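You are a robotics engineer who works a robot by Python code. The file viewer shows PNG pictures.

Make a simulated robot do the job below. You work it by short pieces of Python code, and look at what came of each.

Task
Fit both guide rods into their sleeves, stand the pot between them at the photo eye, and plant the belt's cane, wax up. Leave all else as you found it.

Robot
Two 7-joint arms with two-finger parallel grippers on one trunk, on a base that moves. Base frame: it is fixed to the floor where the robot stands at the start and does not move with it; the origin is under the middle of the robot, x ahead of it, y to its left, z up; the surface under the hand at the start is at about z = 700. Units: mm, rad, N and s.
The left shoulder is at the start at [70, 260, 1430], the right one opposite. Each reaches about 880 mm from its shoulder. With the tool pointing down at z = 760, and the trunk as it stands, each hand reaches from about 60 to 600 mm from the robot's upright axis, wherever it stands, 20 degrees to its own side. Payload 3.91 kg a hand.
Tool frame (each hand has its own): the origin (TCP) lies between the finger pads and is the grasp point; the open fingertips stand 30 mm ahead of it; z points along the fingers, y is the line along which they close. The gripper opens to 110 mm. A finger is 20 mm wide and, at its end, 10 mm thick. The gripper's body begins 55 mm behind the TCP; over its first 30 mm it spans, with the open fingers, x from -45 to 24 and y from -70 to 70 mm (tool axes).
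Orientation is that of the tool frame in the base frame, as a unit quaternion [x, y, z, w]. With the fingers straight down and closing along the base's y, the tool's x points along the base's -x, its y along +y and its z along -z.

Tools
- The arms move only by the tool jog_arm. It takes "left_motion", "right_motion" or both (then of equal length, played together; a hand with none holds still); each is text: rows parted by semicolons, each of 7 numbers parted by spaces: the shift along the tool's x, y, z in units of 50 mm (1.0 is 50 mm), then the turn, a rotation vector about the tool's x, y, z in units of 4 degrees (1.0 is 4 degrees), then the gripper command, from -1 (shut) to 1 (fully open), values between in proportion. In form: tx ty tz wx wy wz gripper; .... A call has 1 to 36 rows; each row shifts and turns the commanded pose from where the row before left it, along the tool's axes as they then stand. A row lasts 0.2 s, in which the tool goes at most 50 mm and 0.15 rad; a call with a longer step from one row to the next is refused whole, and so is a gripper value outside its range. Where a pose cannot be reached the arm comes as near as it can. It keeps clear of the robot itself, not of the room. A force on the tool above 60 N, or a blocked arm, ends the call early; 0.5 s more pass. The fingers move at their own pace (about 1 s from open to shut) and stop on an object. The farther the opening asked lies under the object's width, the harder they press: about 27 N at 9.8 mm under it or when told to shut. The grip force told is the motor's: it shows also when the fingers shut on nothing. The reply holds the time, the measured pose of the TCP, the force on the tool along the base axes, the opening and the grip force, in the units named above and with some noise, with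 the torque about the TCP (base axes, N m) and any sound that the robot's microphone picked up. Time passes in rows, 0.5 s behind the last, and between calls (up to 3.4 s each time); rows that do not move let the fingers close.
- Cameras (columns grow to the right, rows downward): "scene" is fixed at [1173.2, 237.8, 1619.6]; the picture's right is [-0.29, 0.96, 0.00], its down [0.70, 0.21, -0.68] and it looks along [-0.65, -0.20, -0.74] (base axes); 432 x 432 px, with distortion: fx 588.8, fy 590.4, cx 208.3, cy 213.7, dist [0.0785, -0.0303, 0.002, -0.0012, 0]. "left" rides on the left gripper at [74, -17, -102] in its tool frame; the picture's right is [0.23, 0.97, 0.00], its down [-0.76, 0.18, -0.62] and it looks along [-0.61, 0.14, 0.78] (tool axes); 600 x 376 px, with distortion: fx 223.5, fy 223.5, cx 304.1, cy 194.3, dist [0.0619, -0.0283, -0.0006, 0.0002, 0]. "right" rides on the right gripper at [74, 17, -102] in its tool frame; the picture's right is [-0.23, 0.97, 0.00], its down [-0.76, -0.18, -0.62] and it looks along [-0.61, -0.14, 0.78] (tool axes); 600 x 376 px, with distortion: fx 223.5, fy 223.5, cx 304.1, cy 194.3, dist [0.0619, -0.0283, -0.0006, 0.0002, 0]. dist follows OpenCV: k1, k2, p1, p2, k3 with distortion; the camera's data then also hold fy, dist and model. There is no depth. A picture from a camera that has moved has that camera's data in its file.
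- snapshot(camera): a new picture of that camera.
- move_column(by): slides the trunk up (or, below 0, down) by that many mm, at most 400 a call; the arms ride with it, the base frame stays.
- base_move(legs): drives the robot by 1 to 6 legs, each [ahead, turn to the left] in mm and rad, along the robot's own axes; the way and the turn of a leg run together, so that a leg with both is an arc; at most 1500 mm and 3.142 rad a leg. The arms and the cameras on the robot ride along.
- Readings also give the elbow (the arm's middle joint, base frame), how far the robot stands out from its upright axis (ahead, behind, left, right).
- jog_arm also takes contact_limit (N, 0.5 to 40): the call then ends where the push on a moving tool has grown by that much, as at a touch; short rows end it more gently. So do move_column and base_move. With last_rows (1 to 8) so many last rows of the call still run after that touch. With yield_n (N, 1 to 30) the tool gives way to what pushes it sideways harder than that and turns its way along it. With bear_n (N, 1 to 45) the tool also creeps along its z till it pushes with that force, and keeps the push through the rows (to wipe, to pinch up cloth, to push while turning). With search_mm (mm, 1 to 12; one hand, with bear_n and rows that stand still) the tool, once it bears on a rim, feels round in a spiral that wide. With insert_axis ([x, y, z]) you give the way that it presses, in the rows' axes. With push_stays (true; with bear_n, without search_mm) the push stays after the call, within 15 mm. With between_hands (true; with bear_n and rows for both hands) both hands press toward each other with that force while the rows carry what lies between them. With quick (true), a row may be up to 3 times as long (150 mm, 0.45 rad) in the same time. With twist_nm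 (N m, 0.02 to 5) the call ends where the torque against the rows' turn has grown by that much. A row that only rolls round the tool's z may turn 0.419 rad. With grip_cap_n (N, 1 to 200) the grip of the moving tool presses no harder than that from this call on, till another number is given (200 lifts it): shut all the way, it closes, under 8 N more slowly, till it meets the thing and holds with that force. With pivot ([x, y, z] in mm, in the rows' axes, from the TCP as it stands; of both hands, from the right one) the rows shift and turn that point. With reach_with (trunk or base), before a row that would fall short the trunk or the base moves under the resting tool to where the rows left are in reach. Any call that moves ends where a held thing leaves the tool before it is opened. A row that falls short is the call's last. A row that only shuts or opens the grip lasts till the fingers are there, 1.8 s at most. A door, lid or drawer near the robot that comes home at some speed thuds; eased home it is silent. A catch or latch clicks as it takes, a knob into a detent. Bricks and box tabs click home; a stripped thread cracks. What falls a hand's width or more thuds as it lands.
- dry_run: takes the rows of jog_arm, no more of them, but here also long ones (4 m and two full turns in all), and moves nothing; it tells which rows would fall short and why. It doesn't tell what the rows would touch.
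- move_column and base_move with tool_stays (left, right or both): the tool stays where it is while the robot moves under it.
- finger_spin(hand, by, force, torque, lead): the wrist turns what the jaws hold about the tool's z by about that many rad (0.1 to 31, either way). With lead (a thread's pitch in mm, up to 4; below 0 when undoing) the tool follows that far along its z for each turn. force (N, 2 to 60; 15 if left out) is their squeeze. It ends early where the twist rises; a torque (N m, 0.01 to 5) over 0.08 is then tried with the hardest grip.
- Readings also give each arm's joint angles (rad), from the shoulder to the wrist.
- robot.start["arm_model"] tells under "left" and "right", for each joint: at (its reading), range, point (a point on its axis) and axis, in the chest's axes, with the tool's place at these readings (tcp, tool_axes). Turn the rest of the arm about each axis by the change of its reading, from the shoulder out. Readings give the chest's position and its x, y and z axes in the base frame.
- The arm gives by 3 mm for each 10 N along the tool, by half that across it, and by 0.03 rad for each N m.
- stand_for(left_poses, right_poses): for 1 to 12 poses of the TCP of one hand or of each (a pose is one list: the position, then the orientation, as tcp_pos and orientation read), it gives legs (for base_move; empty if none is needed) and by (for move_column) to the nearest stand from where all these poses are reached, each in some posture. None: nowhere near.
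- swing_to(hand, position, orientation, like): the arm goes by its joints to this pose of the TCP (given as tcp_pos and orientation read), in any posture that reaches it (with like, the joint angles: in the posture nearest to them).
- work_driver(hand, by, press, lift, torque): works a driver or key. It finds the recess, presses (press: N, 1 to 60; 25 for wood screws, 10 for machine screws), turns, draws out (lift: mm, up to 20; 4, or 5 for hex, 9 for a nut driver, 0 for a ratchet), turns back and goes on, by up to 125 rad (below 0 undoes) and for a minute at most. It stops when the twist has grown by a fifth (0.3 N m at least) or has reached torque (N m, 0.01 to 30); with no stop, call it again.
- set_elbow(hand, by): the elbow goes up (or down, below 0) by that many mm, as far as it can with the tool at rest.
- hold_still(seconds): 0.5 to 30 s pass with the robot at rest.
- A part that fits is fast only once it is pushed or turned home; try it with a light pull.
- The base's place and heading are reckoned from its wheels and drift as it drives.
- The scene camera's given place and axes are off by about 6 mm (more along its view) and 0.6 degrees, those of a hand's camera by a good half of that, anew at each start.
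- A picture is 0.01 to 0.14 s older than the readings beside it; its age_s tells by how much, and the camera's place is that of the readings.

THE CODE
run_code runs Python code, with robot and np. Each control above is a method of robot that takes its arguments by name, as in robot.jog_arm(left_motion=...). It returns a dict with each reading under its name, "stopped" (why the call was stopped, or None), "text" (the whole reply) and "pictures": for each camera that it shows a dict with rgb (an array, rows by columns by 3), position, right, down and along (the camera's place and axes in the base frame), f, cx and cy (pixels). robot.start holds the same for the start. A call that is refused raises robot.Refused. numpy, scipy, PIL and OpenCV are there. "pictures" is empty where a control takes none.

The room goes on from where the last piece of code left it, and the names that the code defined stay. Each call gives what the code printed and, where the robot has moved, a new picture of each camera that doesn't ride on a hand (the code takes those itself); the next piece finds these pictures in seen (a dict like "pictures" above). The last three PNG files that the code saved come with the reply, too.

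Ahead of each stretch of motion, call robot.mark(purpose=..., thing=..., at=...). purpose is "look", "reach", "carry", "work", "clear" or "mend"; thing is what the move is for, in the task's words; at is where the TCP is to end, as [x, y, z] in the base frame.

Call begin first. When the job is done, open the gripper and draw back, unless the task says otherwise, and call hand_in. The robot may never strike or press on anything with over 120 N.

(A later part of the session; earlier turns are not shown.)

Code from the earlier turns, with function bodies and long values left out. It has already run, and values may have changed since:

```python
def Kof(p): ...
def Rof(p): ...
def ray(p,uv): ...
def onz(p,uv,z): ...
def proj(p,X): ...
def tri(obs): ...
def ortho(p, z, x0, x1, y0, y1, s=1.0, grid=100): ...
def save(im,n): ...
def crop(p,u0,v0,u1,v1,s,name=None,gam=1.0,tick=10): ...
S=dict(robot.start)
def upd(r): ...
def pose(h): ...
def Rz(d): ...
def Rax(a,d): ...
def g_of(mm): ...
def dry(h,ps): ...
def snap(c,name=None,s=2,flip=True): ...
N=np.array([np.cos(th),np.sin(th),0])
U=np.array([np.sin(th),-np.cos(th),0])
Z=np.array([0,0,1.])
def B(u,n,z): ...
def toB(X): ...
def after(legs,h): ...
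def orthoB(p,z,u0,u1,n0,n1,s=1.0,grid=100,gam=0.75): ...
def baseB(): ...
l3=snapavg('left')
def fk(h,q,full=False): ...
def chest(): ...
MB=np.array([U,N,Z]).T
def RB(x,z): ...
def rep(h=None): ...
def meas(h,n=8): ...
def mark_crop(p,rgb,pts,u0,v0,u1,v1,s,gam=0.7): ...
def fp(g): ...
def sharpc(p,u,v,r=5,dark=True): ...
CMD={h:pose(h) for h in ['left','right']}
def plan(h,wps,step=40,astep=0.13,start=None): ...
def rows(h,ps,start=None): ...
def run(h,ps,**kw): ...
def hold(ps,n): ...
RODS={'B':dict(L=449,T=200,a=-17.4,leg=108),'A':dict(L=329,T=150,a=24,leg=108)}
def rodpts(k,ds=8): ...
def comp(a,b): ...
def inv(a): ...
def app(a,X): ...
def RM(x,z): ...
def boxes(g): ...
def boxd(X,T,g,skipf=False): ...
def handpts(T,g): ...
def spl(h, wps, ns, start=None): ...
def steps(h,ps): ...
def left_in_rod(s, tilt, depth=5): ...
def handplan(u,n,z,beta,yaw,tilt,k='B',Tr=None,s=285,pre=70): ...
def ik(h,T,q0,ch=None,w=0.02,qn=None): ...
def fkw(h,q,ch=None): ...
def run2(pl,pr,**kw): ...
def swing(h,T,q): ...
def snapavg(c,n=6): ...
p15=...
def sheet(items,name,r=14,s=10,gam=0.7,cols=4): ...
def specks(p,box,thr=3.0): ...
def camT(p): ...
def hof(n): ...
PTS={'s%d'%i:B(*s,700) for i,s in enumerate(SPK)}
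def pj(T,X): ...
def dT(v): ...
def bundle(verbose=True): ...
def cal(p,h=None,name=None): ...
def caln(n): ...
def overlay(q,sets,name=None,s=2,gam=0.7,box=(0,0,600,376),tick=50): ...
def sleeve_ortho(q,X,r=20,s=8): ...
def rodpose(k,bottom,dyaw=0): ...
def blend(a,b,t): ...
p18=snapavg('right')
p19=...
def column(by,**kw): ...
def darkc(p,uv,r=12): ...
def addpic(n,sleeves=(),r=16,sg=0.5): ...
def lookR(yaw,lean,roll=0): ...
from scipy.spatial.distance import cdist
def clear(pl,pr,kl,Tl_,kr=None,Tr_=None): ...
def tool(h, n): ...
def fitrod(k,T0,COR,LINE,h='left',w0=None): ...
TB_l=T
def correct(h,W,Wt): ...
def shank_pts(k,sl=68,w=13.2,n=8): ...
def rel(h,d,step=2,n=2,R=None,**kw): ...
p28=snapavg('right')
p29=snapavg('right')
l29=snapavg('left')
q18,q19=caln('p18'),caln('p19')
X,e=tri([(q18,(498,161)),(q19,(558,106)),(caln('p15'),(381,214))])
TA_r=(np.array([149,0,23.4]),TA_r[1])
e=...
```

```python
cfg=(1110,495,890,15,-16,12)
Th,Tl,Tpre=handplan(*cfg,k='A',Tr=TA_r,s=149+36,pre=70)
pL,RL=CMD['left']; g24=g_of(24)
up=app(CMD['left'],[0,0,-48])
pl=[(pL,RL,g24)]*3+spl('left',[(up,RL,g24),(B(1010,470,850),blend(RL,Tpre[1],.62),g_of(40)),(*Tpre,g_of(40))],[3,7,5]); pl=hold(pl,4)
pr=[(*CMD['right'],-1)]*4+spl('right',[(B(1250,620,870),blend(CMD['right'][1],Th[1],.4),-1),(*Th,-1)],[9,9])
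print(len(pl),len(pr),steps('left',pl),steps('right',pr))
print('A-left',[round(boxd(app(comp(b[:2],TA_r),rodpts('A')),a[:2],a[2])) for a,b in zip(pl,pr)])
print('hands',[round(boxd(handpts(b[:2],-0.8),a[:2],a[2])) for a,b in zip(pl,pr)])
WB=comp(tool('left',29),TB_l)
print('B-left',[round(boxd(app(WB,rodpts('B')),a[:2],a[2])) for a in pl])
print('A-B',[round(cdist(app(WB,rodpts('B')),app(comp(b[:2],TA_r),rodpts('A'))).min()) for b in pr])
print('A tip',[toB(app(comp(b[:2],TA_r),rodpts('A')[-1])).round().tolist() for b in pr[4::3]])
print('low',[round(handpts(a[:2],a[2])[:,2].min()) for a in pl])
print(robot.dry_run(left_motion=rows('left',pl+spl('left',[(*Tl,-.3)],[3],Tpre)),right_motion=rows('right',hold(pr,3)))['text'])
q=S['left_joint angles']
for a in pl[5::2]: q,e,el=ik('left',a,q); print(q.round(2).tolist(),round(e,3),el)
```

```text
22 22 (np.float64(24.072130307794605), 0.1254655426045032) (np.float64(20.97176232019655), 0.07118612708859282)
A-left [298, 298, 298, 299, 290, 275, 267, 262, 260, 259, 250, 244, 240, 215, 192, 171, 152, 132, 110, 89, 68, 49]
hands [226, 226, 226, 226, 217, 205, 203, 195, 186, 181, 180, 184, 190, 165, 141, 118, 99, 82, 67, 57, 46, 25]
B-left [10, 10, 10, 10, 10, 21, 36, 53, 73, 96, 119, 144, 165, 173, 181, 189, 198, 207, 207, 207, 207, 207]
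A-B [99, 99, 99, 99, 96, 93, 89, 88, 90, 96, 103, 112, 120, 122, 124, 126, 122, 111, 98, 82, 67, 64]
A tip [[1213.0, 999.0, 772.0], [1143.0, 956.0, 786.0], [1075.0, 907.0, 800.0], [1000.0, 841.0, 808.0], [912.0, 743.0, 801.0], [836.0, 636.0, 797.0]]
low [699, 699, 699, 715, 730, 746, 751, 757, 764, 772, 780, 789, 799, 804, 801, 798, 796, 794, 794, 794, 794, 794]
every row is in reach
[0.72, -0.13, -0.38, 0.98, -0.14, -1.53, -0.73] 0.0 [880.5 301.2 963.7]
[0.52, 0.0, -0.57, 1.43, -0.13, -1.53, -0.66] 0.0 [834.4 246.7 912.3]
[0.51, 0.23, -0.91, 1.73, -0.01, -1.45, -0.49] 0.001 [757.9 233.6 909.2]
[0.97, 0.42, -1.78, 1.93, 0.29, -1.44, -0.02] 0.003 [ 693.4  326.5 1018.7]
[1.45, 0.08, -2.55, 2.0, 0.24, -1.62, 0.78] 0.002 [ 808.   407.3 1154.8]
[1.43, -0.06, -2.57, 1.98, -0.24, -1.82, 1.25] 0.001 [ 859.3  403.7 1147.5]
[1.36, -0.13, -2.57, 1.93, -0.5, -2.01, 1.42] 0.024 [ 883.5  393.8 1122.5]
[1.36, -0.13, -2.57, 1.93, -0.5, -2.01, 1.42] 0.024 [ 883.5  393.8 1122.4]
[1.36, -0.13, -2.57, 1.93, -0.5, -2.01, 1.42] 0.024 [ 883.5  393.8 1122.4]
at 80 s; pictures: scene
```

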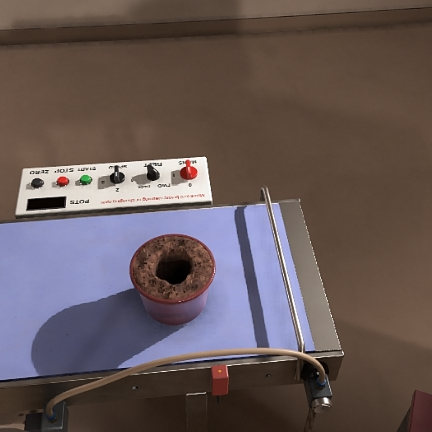

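```python
R1=blend(RL,Tpre[1],.1); R2=blend(RL,Tpre[1],.5)
pl=[(pL,RL,g24)]*2+spl('left',[(pL+[0,0,2],RL,g24),(up,R1,g24),(B(1005,570,850),R2,g_of(40))],[1,2,5])
pr=[(*CMD['right'],-1)]*3+spl('right',[(B(1270,630,860),blend(CMD['right'][1],Th[1],.35),-1)],[7])
print(steps('left',pl),steps('right',pr))
print('B-left',[round(boxd(app(WB,rodpts('B')),a[:2],a[2])) for a in pl])
q=S['left_joint angles']
for a in pl[3:]: q,e,el=ik('left',a,q); print(q.round(2).tolist(),round(e,3),el)
qL,e,el=ik('left',Tpre,[-0.1,0.1,-0.8,1.8,0.55,0.0,-1.6]); print(qL.round(2).tolist(),e,el)
for t in np.linspace(0,1,7):
    T=fkw('left',q+(qL-q)*t); print(toB(T[0]),round(handpts(T,-.3)[:,2].min()),round(boxd(app(WB,rodpts('B')),T,-.3)),round(boxd(app(comp(pr[-1][:2],TA_r),rodpts('A')),T,-.3)))
r=robot.dry_run(left_motion=rows('left',pl),right_motion=rows('right',pr)); print(r['text'])
if 'every row' in r['text']:
    robot.mark(purpose='clear',thing='long guide rod',at=pl[-1][0].tolist())
    r=run2(pl,pr)
    p30=snapavg('right'); l30=snapavg('left')
    overlay(cal(p30),[(app(WB,rodpts('B')),(255,0,0))],'a.png'); overlay(cal(l30),[(app(WB,rodpts('B')),(255,0,0))],'b.png')
```

```text
(np.float64(23.02418045289547), 0.11332371590084157) (np.float64(15.681784571500138), 0.05338959531644455)
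B-left [10, 10, 9, 8, 19, 35, 49, 64, 79, 92]
[0.69, -0.11, -0.44, 0.95, -0.13, -1.41, -0.72] 0.0 [872.8 295.8 956.7]
[0.65, -0.08, -0.47, 1.11, -0.13, -1.46, -0.71] 0.0 [862.3 284.3 944.1]
[0.59, -0.02, -0.54, 1.28, -0.12, -1.44, -0.69] 0.0 [843.2 267.4 927.9]
[0.56, 0.04, -0.64, 1.42, -0.09, -1.41, -0.66] 0.0 [820.4 255.8 918.2]
[0.55, 0.12, -0.76, 1.54, -0.03, -1.38, -0.62] 0.0 [793.3 250.4 915.4]
[0.57, 0.21, -0.91, 1.64, 0.06, -1.33, -0.58] 0.0 [762.5 253.3 921.5]
[0.64, 0.31, -1.12, 1.72, 0.21, -1.3, -0.54] 0.001 [731.6 266.4 938.9]
[-0.11, 0.08, -0.82, 1.92, 0.56, -0.22, -1.7] 0.00018773086790478785 [810.1  12.4 847.9]
[1005.   570.1  850. ] 800 92 212
[1045.1  542.6  838.6] 788 112 191
[1073.7  516.3  837.3] 787 138 182
[1088.9  492.4  843. ] 790 163 187
[1090.   470.7  852.1] 789 182 204
[1077.5  450.   861.5] 791 195 228
[1053.   427.7  869.4] 794 207 261
every row is in reach
left B [1003.3  567.6  847.5] x [-0.995, -0.021, -0.1] z [0.048, 0.765, -0.643] F [ 0.1  0.1 -0.6] T [-0.01, -0.02, -0.02] gap 40.1 gf 0.1 q [0.661, 0.323, -1.161, 1.728, 0.19, -1.304, -0.483] elbow [728.8 271.7 940.9]
right B [1268.5  629.6  862.2] x [0.573, -0.811, -0.121] z [-0.199, 0.006, -0.98] F [ 0.4 -0.7 -1.8] T [-0.08, -0.04, 0.01] gap 11.3 gf 26.8 q [1.541, 0.223, -2.051, 0.876, -1.016, 0.422, 1.714] elbow [1397.6  406.  1200.3]
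t 82.8 stopped None chest [1077.7  -36.3 1226.7] ["left joints allow a turn about the tool's z of: [4.887, -2.269]", "right joints allow a turn about the tool's z of: [1.745, -5.061]", 'stops so far: 1']
errB [-1.7 -2.4 -2.5] [0.2 0.  0.1]
errB [-1.5 -0.4  2.2] [-0.2  0.1 -0.4]
at 83 s; pictures: scene, a.png, b.png
```

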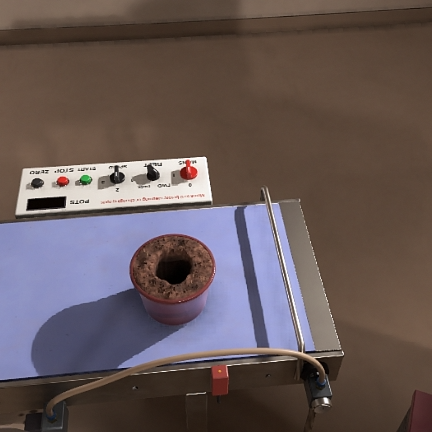

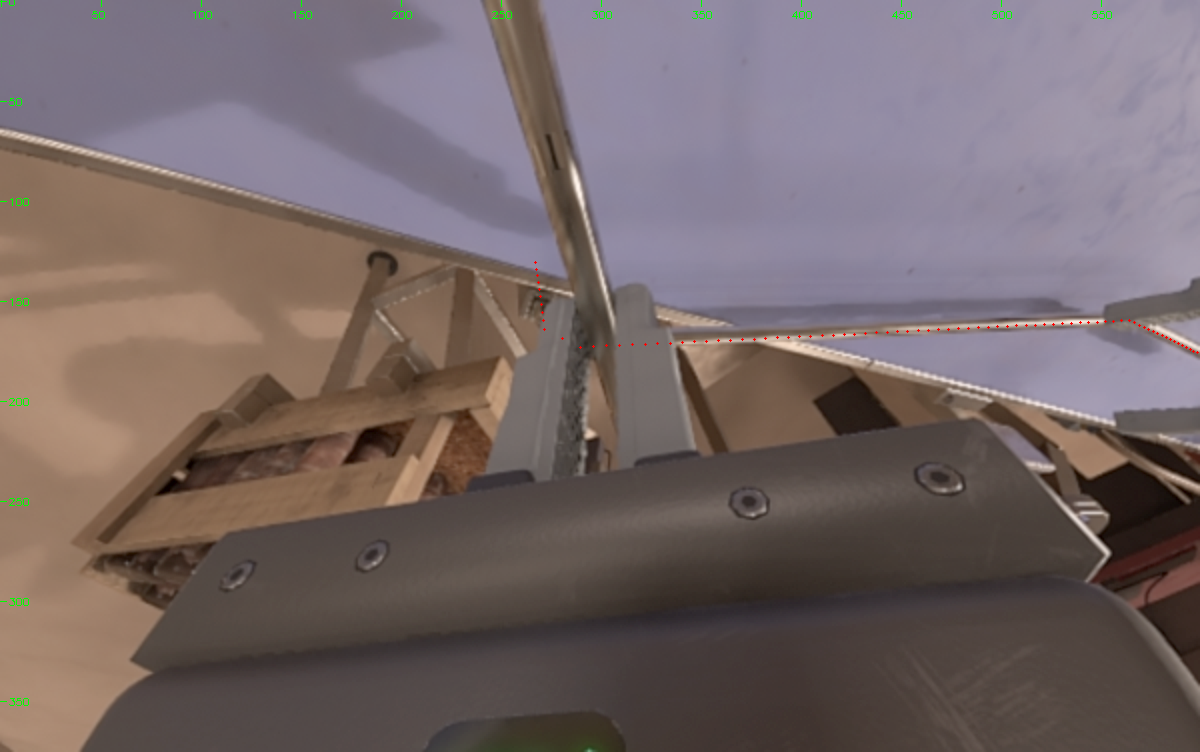

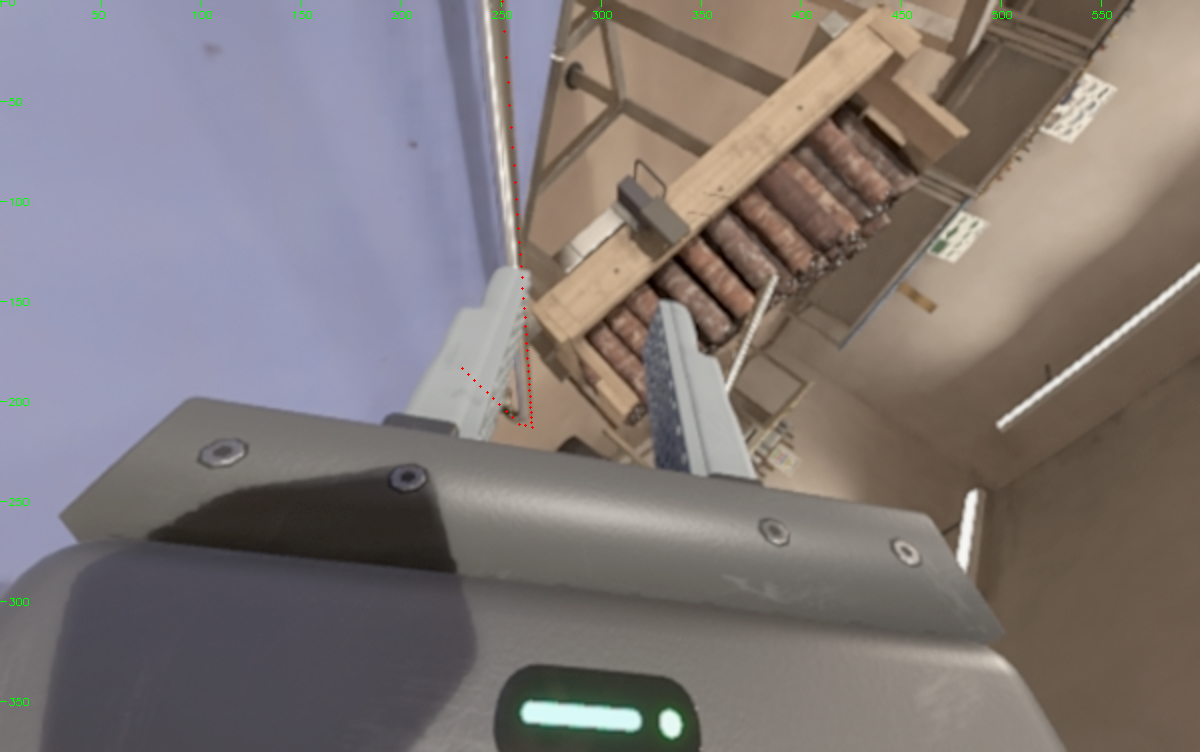

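```python
robot.mark(purpose='reach',thing='short guide rod',at=Tl[0].tolist())
r=swing('left',Tpre,qL)
l31=snapavg('left'); p31=snapavg('right')
overlay(cal(l31),[(app(comp(tool('right',31),TA_r),rodpts('A')),(255,0,0))],'c.png')
pr=spl('right',[(*Th,-1)],[11]); print(steps('right',pr))
print('A-left',[round(boxd(app(comp(b[:2],TA_r),rodpts('A')),Tpre,g_of(40))) for b in pr])
print('hands',[round(boxd(handpts(b[:2],-0.8),Tpre,g_of(40))) for b in pr])
print('A-B',[round(cdist(app(WB,rodpts('B')),app(comp(b[:2],TA_r),rodpts('A'))).min()) for b in pr])
d_=dry('right',pr)
if not r['stopped'] and 'every row' in d_['text']:
    robot.mark(purpose='carry',thing='short guide rod',at=Th[0].tolist())
    run('right',pr)
    l32=snapavg('left'); p32=snapavg('right')
    overlay(cal(l32),[(app(comp(tool('right',32),TA_r),rodpts('A')),(255,0,0))],'a.png',4,0.7,(130,0,430,240),10)
    crop(p32,0,0,600,376,2,'b.png',0.7,50)
```

```text
left B [1053.   426.4  868.5] x [-0.961, 0.277, -0.011] z [0.277, 0.96, -0.048] F [ 0.1 -0.3 -1.1] T [0.02, 0.0, 0.02] gap 40.1 gf 0.0 q [-0.117, 0.082, -0.817, 1.925, 0.553, -0.216, -1.7] elbow [810.2   9.5 846.4]
t 85.0 stopped None chest [1078.3  -35.9 1226.6] ['stops so far: 1']
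errB [ 0.  -1.3 -0.9]
(np.float64(19.22571452959705), 0.0630967944648891)
A-left [243, 224, 205, 185, 164, 144, 123, 103, 84, 66, 49]
hands [177, 160, 142, 124, 106, 89, 74, 62, 54, 44, 25]
A-B [113, 115, 118, 120, 120, 112, 102, 91, 77, 65, 64]
every row is in reach
right B [1109.2  495.7  892.7] x [0.959, -0.282, -0.004] z [-0.077, -0.246, -0.966] F [-0.7  0.1 -3. ] T [-0.04, -0.06, -0.02] gap 11.3 gf 27.1 q [1.642, -0.023, -2.047, 1.204, -1.145, 0.494, 1.543] elbow [1304.2  408.9 1238.4]
t 87.7 stopped None chest [1078.8  -35.2 1226.2] ["right joints allow a turn about the tool's z of: [1.571, -4.887]", 'stops so far: 1']
errB [-0.8  0.7  2.7] [ 0.1  0.2 -0.4]
at 88 s; pictures: scene, c.png, a.png, b.png
```

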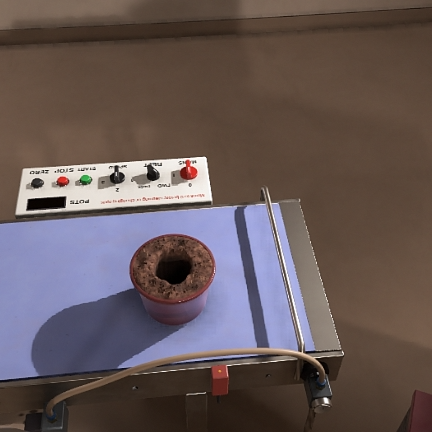

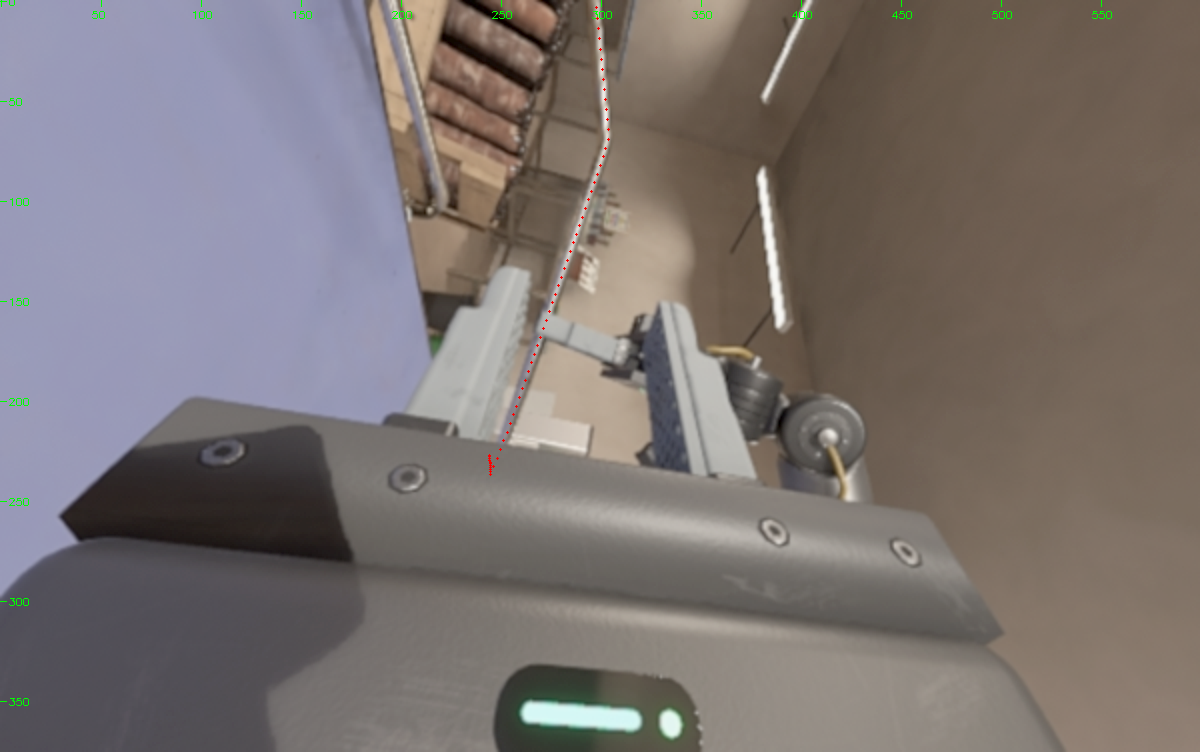

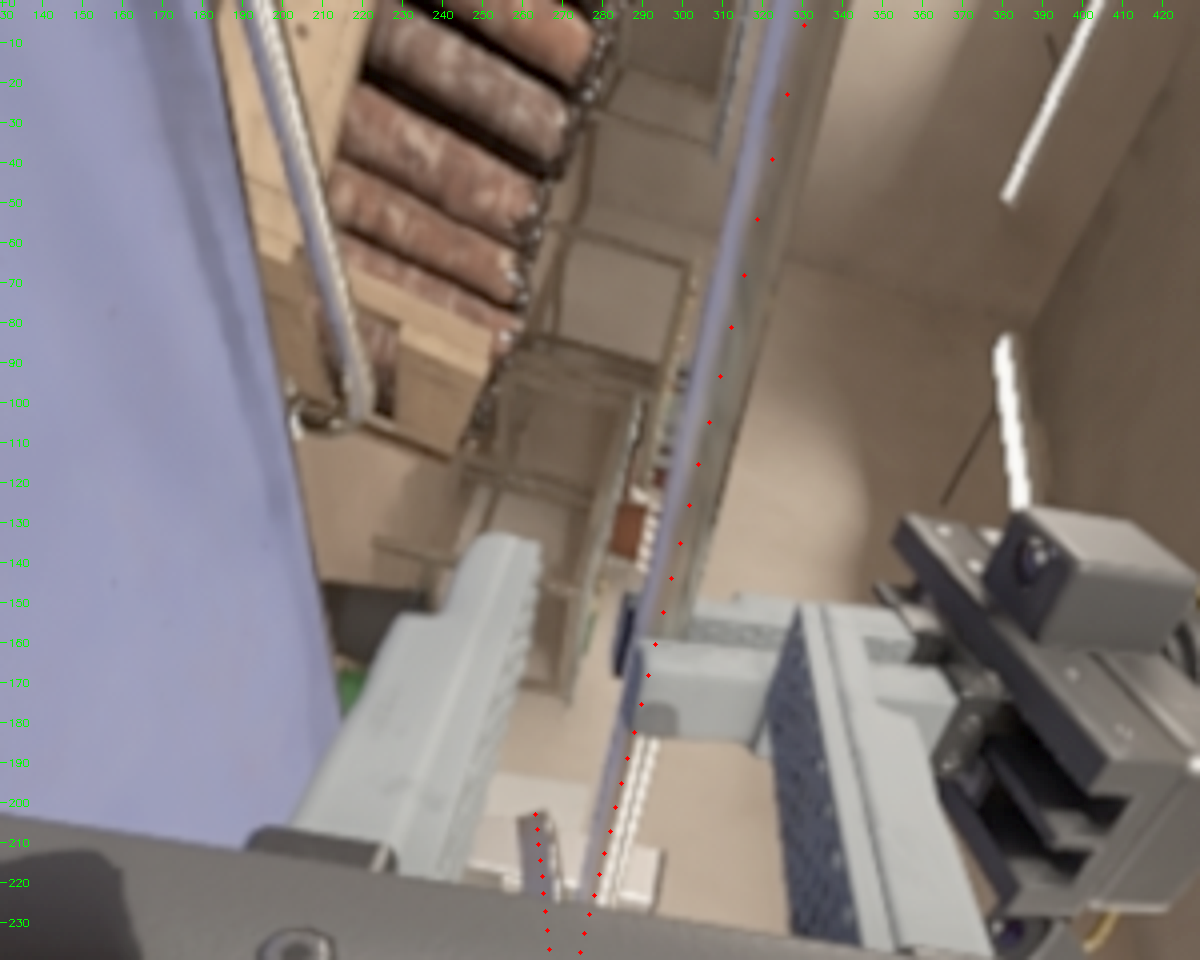

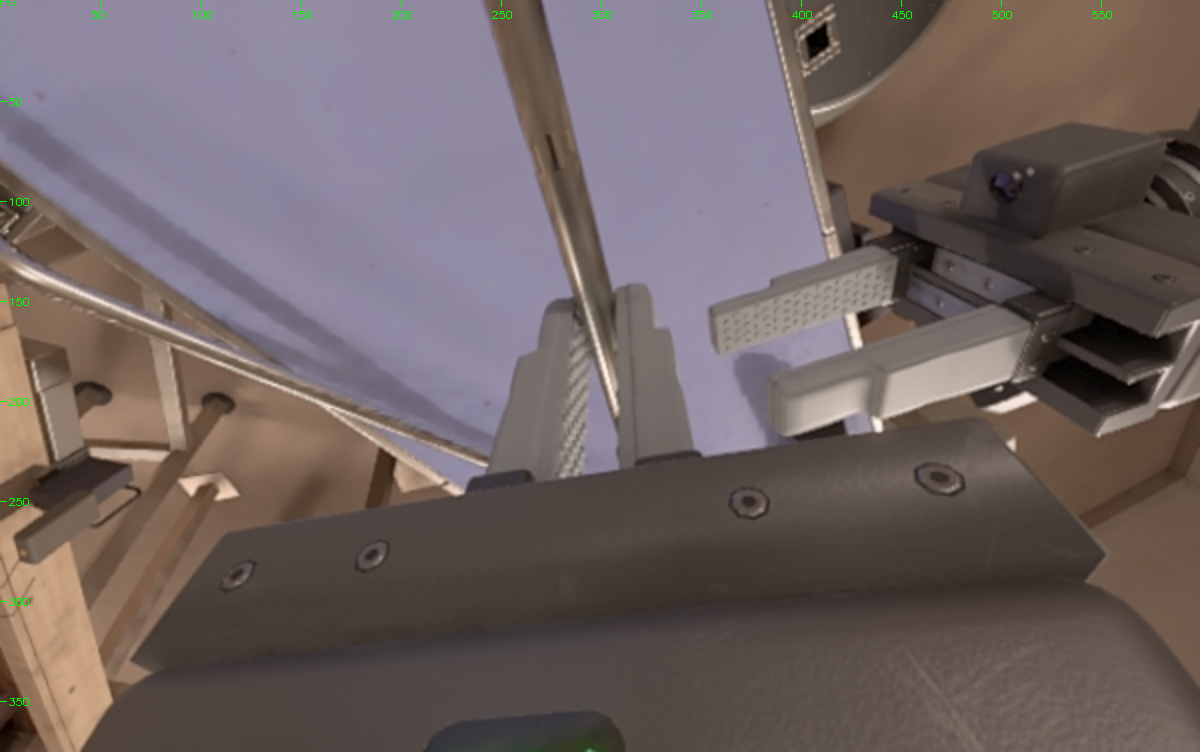

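```python
Tl=comp(comp(tool('right',32),TA_r),left_in_rod(149+37,12,13)); print(toB(Tl[0]))
robot.mark(purpose='reach',thing='short guide rod',at=Tl[0].tolist())
r=run('left',plan('left',[(Tl[0],Tl[1],g_of(30),18)]))
if not r['stopped'] and np.linalg.norm(S['left_force'])<3:
    r=run('left',[(*CMD['left'],-1)]); rep('right')
    l33=snapavg('left'); crop(l33,0,0,600,376,2,'a.png',0.7,50)
    p33=snapavg('right')
    TA_l=comp(inv(tool('left',33)),comp(tool('right',33),TA_r)); print(TA_l[0],TA_l[1].as_matrix().round(3).tolist())
its=addpic('p32',['near'],14,.4)+addpic('p30')+addpic('l30'); bundle(False)
ThA=comp(rodpose('A',PTS['near']+Z*25),inv(TA_l)); print(toB(ThA[0]),(MB.T@ThA[1].as_matrix()).round(2).tolist())
for dz in (0,-90): print(ik('left',(ThA[0]+Z*dz,ThA[1]),[0,0.1,-0.3,1.7,0,-1.6,-1.6]))
```

```text
[1068.7  488.8  869.5]
left B [1068.7  489.2  871.5] x [-0.961, 0.278, -0.012] z [0.278, 0.959, -0.049] F [-0.4 -0.6 -0.4] T [-0.03, 0.0, -0.04] gap 30.2 gf 0.0 q [0.024, 0.021, -0.768, 1.775, 0.499, -0.246, -1.632] elbow [830.6  65.6 850.2]
t 89.0 stopped None chest [1078.7  -35.4 1226.2] ["left joints allow a turn about the tool's z of: [1.571, -1.396]", 'stops so far: 1']
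errB [0.  0.4 2. ] [ 0.  -0.4  0.4]
left B [1069.2  489.3  871.3] x [-0.959, 0.285, -0.004] z [0.285, 0.957, -0.053] F [0.4 0.2 0.6] T [-0.05, 0.02, 0.01] gap 11.4 gf 26.8 q [0.026, 0.023, -0.77, 1.777, 0.496, -0.253, -1.635] elbow [832.7  67.5 846.7]
t 89.8 stopped None chest [1079.1  -35.  1226.2] ["left joints allow a turn about the tool's z of: [1.571, -1.396]", 'stops so far: 1']
errB [0.5 0.5 1.8] [-0.1  0.1 -0. ]
right B [1110.3  496.5  894.2] x [0.962, -0.274, -0.006] z [-0.078, -0.252, -0.965] F [ 0.2 -0.8 -1.4] T [-0.06, -0.01, 0.05] gap 11.3 gf 26.4 q [1.642, -0.026, -2.053, 1.197, -1.147, 0.503, 1.532] elbow [1302.7  408.8 1239.3]
t 89.8 stopped None chest [1079.1  -35.  1226.2] ["left joints allow a turn about the tool's z of: [1.571, -1.396]", 'stops so far: 1']
[-186.     0.    14.2] [[1.0, -0.003, -0.006], [-0.001, -0.978, 0.21], [-0.007, -0.21, -0.978]]
p32 near (np.float64(408.28), np.float64(20.24)) [408.6  20.3]
cost 93.92325997775683 212 [5.99, 1.89, 1.55, -0.24, 0.11, -0.24, 2.59, -0.37, 4.41, -0.19, -0.1, -0.1, 23.11, -63.07, 25.54, 46.43, 9.75, 0.8, 30.31, -0.66]
near [1083.3  295.6  685. ] [0.7 0.6 1.1]
far [1246.2  716.7  685.7] [0.4 0.3 0.6]
left [  73.   -10.8 -101.2]
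right [ 71.   19.2 -97.5]
[913.4 371.6 832.7] [[-0.91, 0.41, 0.09], [0.42, 0.89, 0.19], [-0.01, 0.21, -0.98]]
(array([ 0. , -0. , -0.2,  2.2,  0. , -2. , -1.8]), np.float64(0.027400457600966346), array([843.2,  74.1, 849.4]))
(array([-0.1, -0. , -0.2,  2. ,  0. , -1.7, -1.8]), np.float64(0.00039122384439089873), array([842. ,  40.5, 847.4]))
at 90 s; pictures: scene, a.png
```

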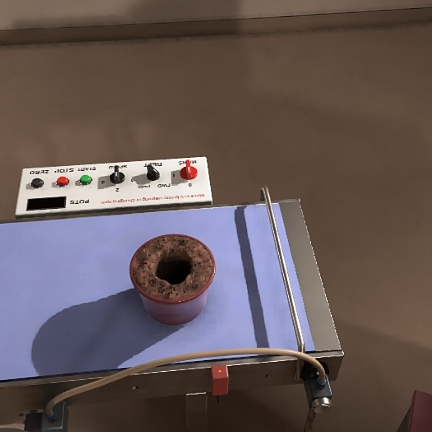

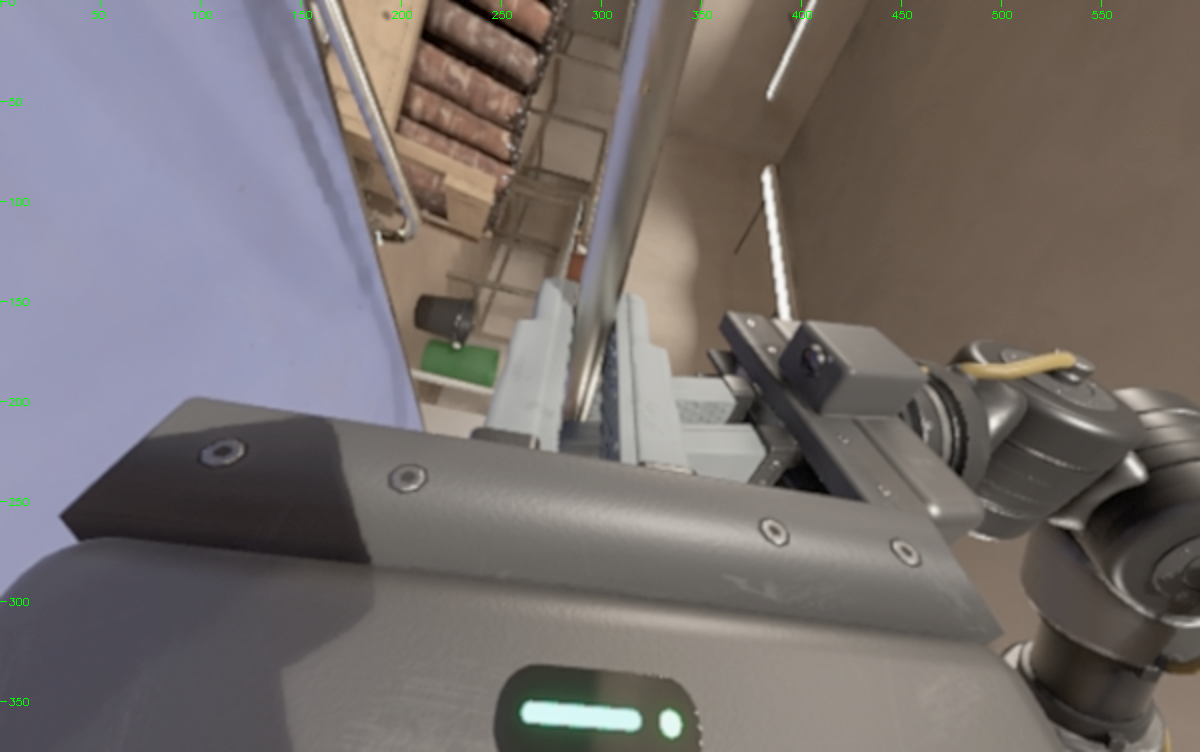

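```python
def onn(p,uv,n):
    o,d=ray(p,uv); return toB(o+d*(n-o@N)/(d@N))
def onu(p,uv,u):
    o,d=ray(p,uv); return toB(o+d*(u-o@U)/(d@U))
q3=cal(l3,'left'); t=toB(onz(q3,(440,74),685)); print(t,onn(q3,(421,65),t[1]),onn(q3,(413,82),t[1]))
print(onu(caln('p8'),(459.5,89),1095.8))
q33=cal(l33); qp33=cal(p33); qp30=caln('p30'); ql30=caln('l30')
def tri_line(o1,o2):
    ns=[]
    for p,a,b in (o1,o2):
        o,d1=ray(p,a);_,d2=ray(p,b); n=np.cross(d1,d2); ns.append((n/np.linalg.norm(n),o))
    def at(u): return toB(np.linalg.solve(np.array([ns[0][0],ns[1][0],U]),[ns[0][0]@ns[0][1],ns[1][0]@ns[1][1],u]))
    return at
ims=[]
def rodptsB(): 
    m=RODS['B'];a=np.radians(-18.3); V=np.array([[0,0,-40],[0,0,-24],[8,0,-14],[36,0,0],[449,0,0],[449+200*np.cos(a),200*np.sin(a),0]])
    return np.vstack([np.linspace(V[i],V[i+1],max(2,int(np.linalg.norm(V[i+1]-V[i])/8))) for i in range(5)])
WB=rodpose('B',PTS['far']-Z*64)
overlay(q33,[(app(WB,rodptsB()),(255,0,0)),(app(WB,shank_pts('B',n=2))[1::2],(0,255,0))],'a.png',9,0.7,(130,10,240,130),10)
overlay(qp33,[(app(WB,rodptsB()),(255,0,0)),(app(WB,shank_pts('B',n=2))[1::2],(0,255,0))],'b.png',5,0.7,(0,80,250,250),10)
```

```text
[1077.7  283.8  685. ] [1077.5  283.8  619.8] [1102.   283.8  620.7]
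[1095.8  284.   624.2]
at 90 s; pictures: a.png, b.png
```

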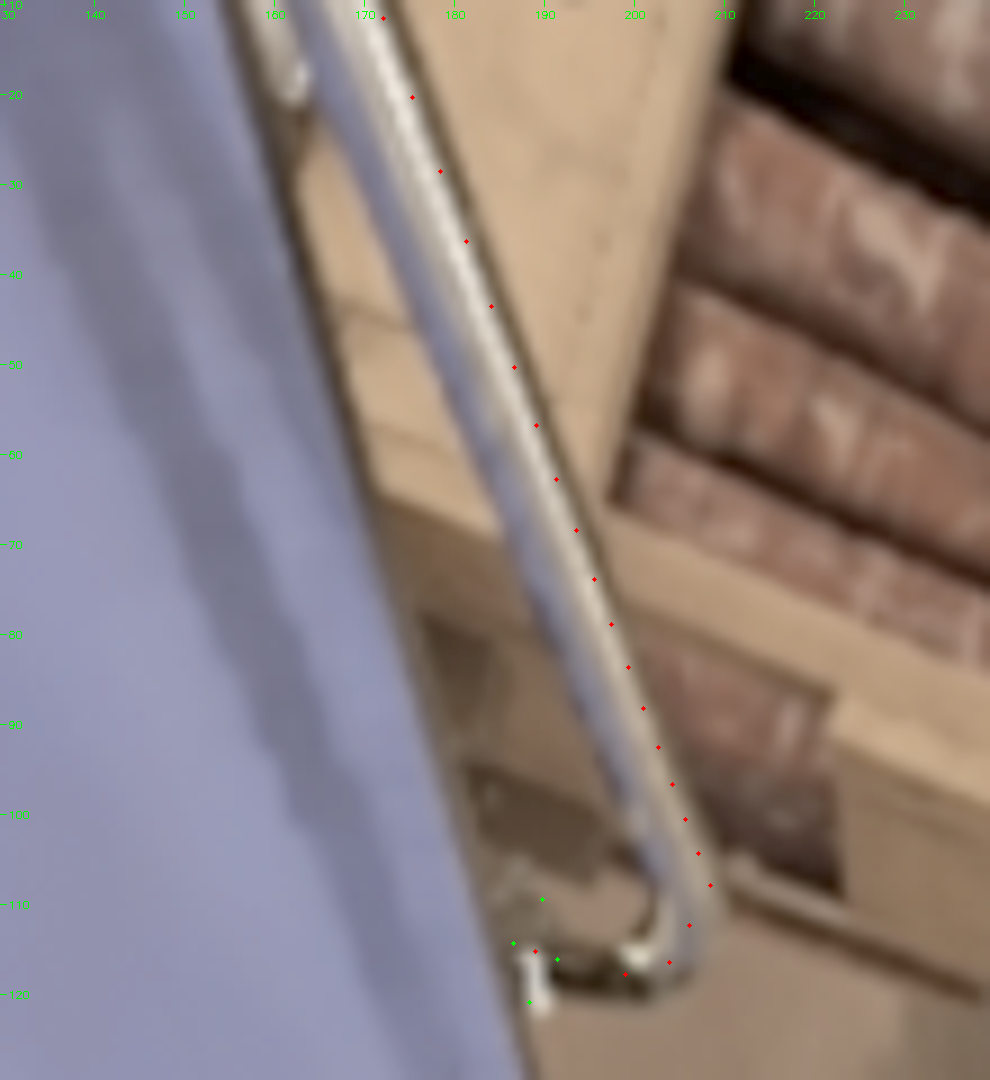

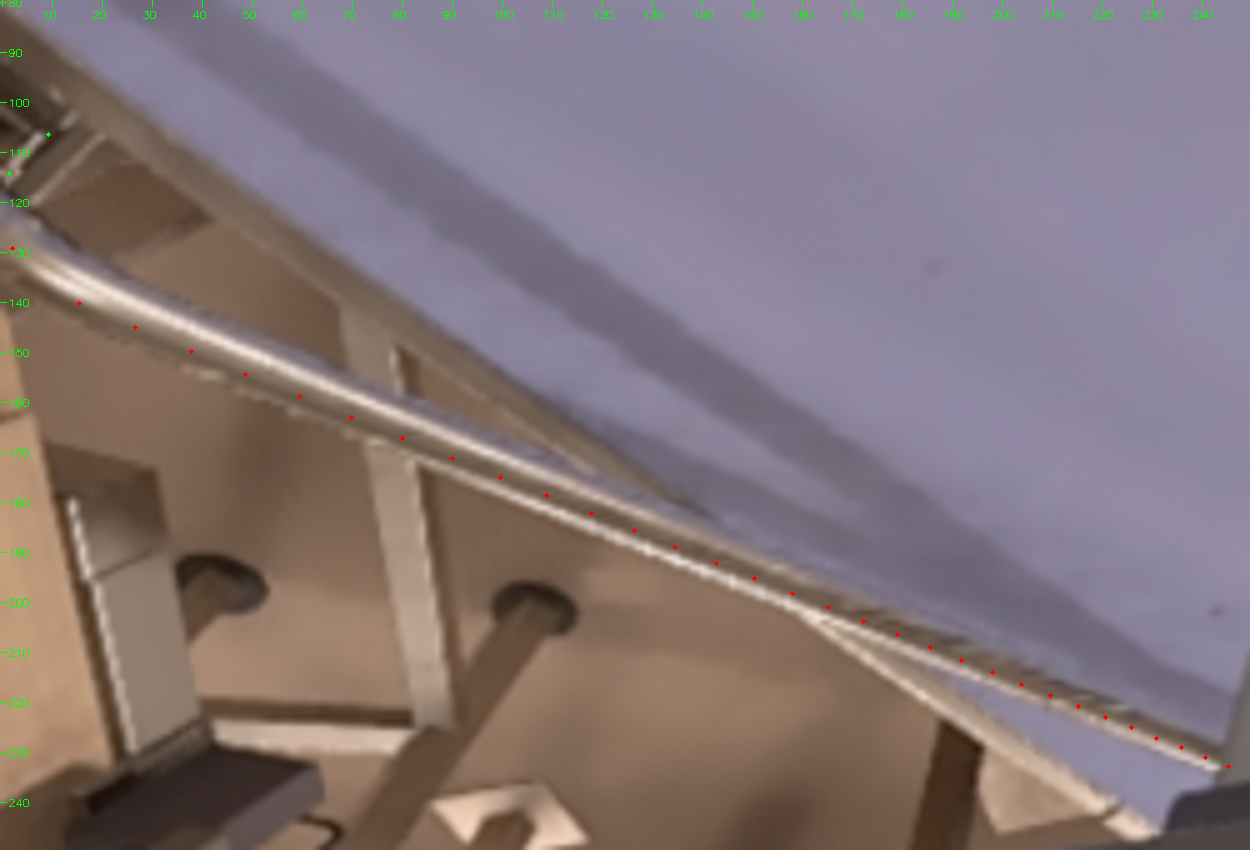

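```python
pR,RR=CMD['right']; pL,RL=CMD['left']
e1=MB.T@WB[1].apply([1,0,0]); e2=MB.T@WB[1].apply([0,1,0]); t=np.radians(27)
zt=-e2*np.sin(t)-Z*np.cos(t)+e1*0.15
Rp=RB(-e1,zt); knee=app(WB,[6,0,-17]); Tpress=(knee-Rp.apply([0,0,30+7]),Rp); print(toB(Tpress[0]))
Tpp=(Tpress[0]+Z*25,Rp); g36=g_of(36); g6=g_of(0)
pr=[(pR,RR,g36)]*2+spl('right',[(pR+B(2,1,4),RR,g36),(pR+B(18,14,32),blend(RR,Rp,0.12),g36),(B(1200,590,880),blend(RR,Rp,0.7),g6),(*Tpp,g6)],[1,2,6,5])
TwA=(B(950,430,850),blend(RL,ThA[1],0.6))
pl=[(pL,RL,-1)]*5+spl('left',[(*TwA,-1)],[11])
print(len(pl),len(pr),steps('left',pl),steps('right',pr)); clear(pl,pr,'A',TA_l)
print('A low',[round(app(comp(a[:2],TA_l),rodpts('A'))[:,2].min()) for a in pl])
r=robot.dry_run(left_motion=rows('left',hold(pl,4)),right_motion=rows('right',pr+spl('right',[(Tpress[0]-Z*8,Rp,g6)],[4],Tpp))); print(r['text'])
if 'every row' in r['text']:
    robot.mark(purpose='reach',thing='long guide rod',at=Tpress[0].tolist())
    r=run2(pl,pr)
    p34=snapavg('right'); l34=snapavg('left')
    overlay(cal(p34),[(app(WB,rodptsB()),(255,0,0)),(app(WB,shank_pts('B',n=2))[1::2],(0,255,0))],'a.png',6,0.7,(230,40,430,200),10)
    crop(l34,0,0,600,376,2,'b.png',0.7,50)
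```

```text
[1250.8  700.8  745.2]
16 16 (np.float64(12.166683309965224), 0.07178181247625011) (np.float64(32.803508191151145), 0.09236083616775839)
rod-hand [17, 17, 17, 16, 26, 29, 47, 72, 82, 89, 107, 116, 127, 145, 173, 208]
hands [14, 14, 15, 22, 28, 42, 49, 69, 95, 123, 151, 178, 205, 237, 271, 303]
A low [800, 800, 800, 800, 800, 800, 800, 801, 798, 789, 779, 770, 762, 754, 747, 741]
every row is in reach
left B [948.4 429.2 850.8] x [-0.928, 0.371, 0.021] z [0.233, 0.625, -0.745] F [-0.9  0.2  0.7] T [-0.06, 0.04, 0.02] gap 11.4 gf 26.8 q [0.532, 0.48, -0.805, 2.171, -1.401, -1.227, 0.464] elbow [665.3 228.3 939.6]
right B [1250.4  698.4  773.9] x [0.92, 0.366, -0.137] z [-0.282, 0.38, -0.881] F [-0.4 -0.4 -0.3] T [0.03, -0.02, 0.01] gap 0.0 gf 19.1 q [1.346, 0.183, -2.182, 0.724, -0.44, 0.232, 0.499] elbow [1384.1  393.9 1126.6]
t 95.5 stopped None chest [1079.2  -36.9 1226.7] ["left joints allow a turn about the tool's z of: [3.665, -2.618]", "right joints allow a turn about the tool's z of: [6.283, -3.84]", 'stops so far: 1']
errB [-1.6 -0.8  0.8] [-0.2  0.2 -0.1]
errB [-0.5 -2.4  3.7] [-0.1  0.2 -0.2]
at 96 s; pictures: scene, a.png, b.png
```

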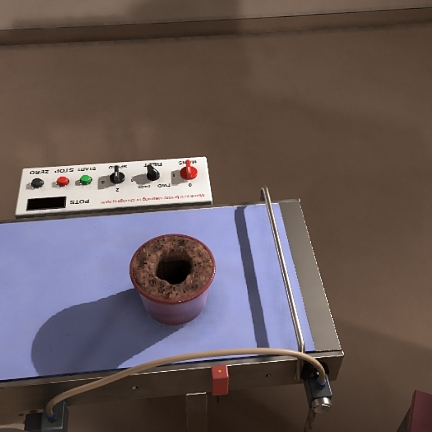

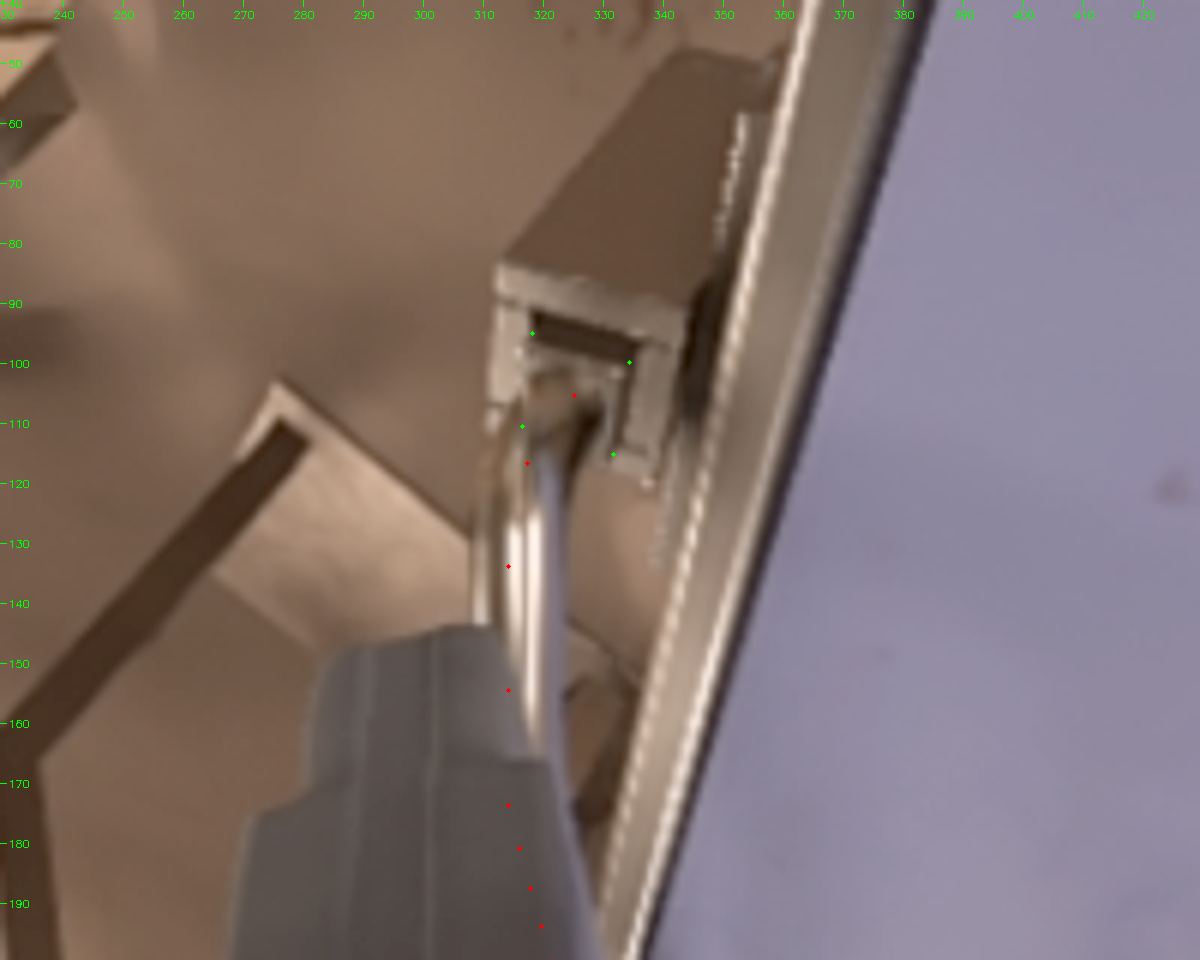

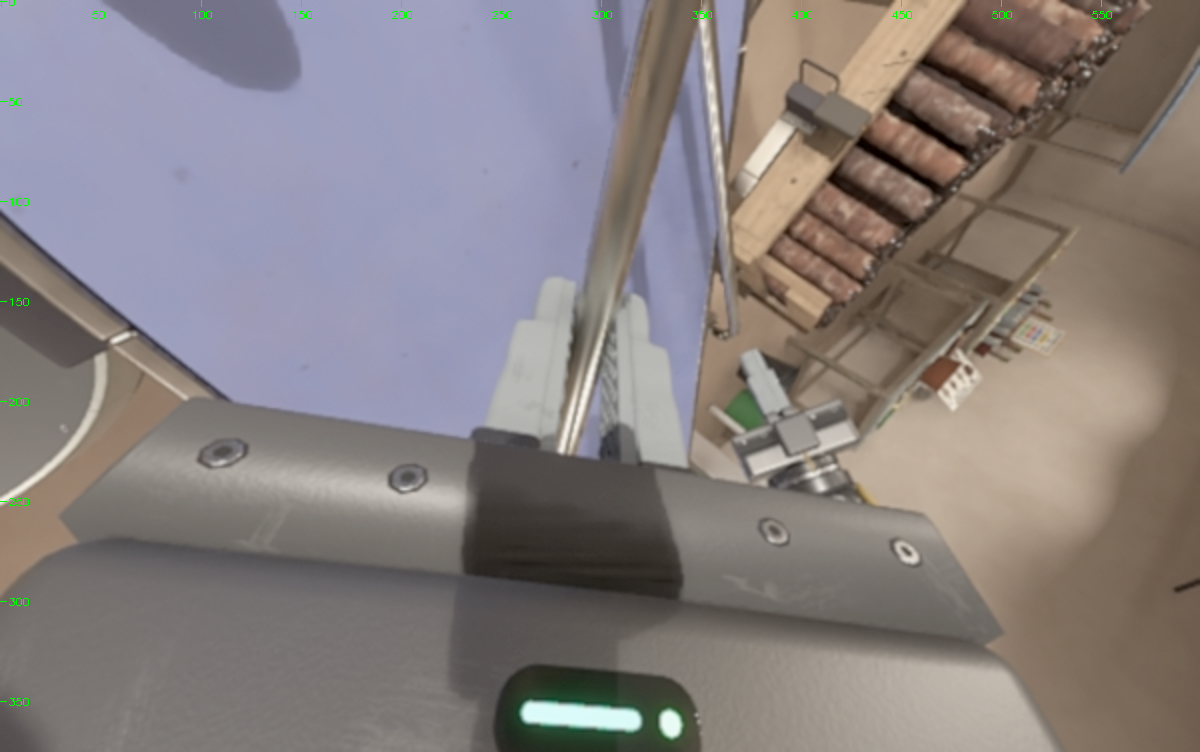

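```python
robot.mark(purpose='work',thing='long guide rod',at=Tpress[0].tolist())
ps=plan('right',[(Tpress[0]+Z*6,Rp,None,5),(Tpress[0]-Z*12,Rp,None,1.5)])
r=run('right',ps,contact_limit=14)
p35=snapavg('right'); l35=snapavg('left')
overlay(cal(p35),[(app(WB,rodptsB()),(255,0,0)),(app(WB,shank_pts('B',n=2))[1::2],(0,255,0))],'a.png',6,0.7,(230,40,430,200),10)
save(np.hstack([crop(p,330,110,400,200,9,None,0.7) for p in (l34,l35)]),'b.png')
```

```text
right B [1253.7  700.5  745.7] x [0.92, 0.368, -0.135] z [-0.282, 0.382, -0.88] F [ 2.9 -1.5  2.3] T [-0.03, -0.02, -0.02] gap 0.0 gf 19.7 q [1.269, 0.126, -2.194, 0.56, -0.41, 0.298, 0.469] elbow [1362.1  386.9 1094.3]
t 99.0 stopped stopped in row 15 (right hand): the force on the tool changed by as much as was asked; the commanded pose now lies on the row's line, as far along as the tool got chest [1079.4  -36.9 1226.5] ["right joints allow a turn about the tool's z of: [3.142, -3.84]", 'stops so far: 1', "stopped in row 15 (right hand): the force on the tool changed by as much as was asked; the commanded pose now lies on the row's line, as far along as the tool got"]
errB [ 2.9 -0.3 12.5] [ 0.   0.2 -0.1]
at 99 s; pictures: scene, a.png, b.png
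```

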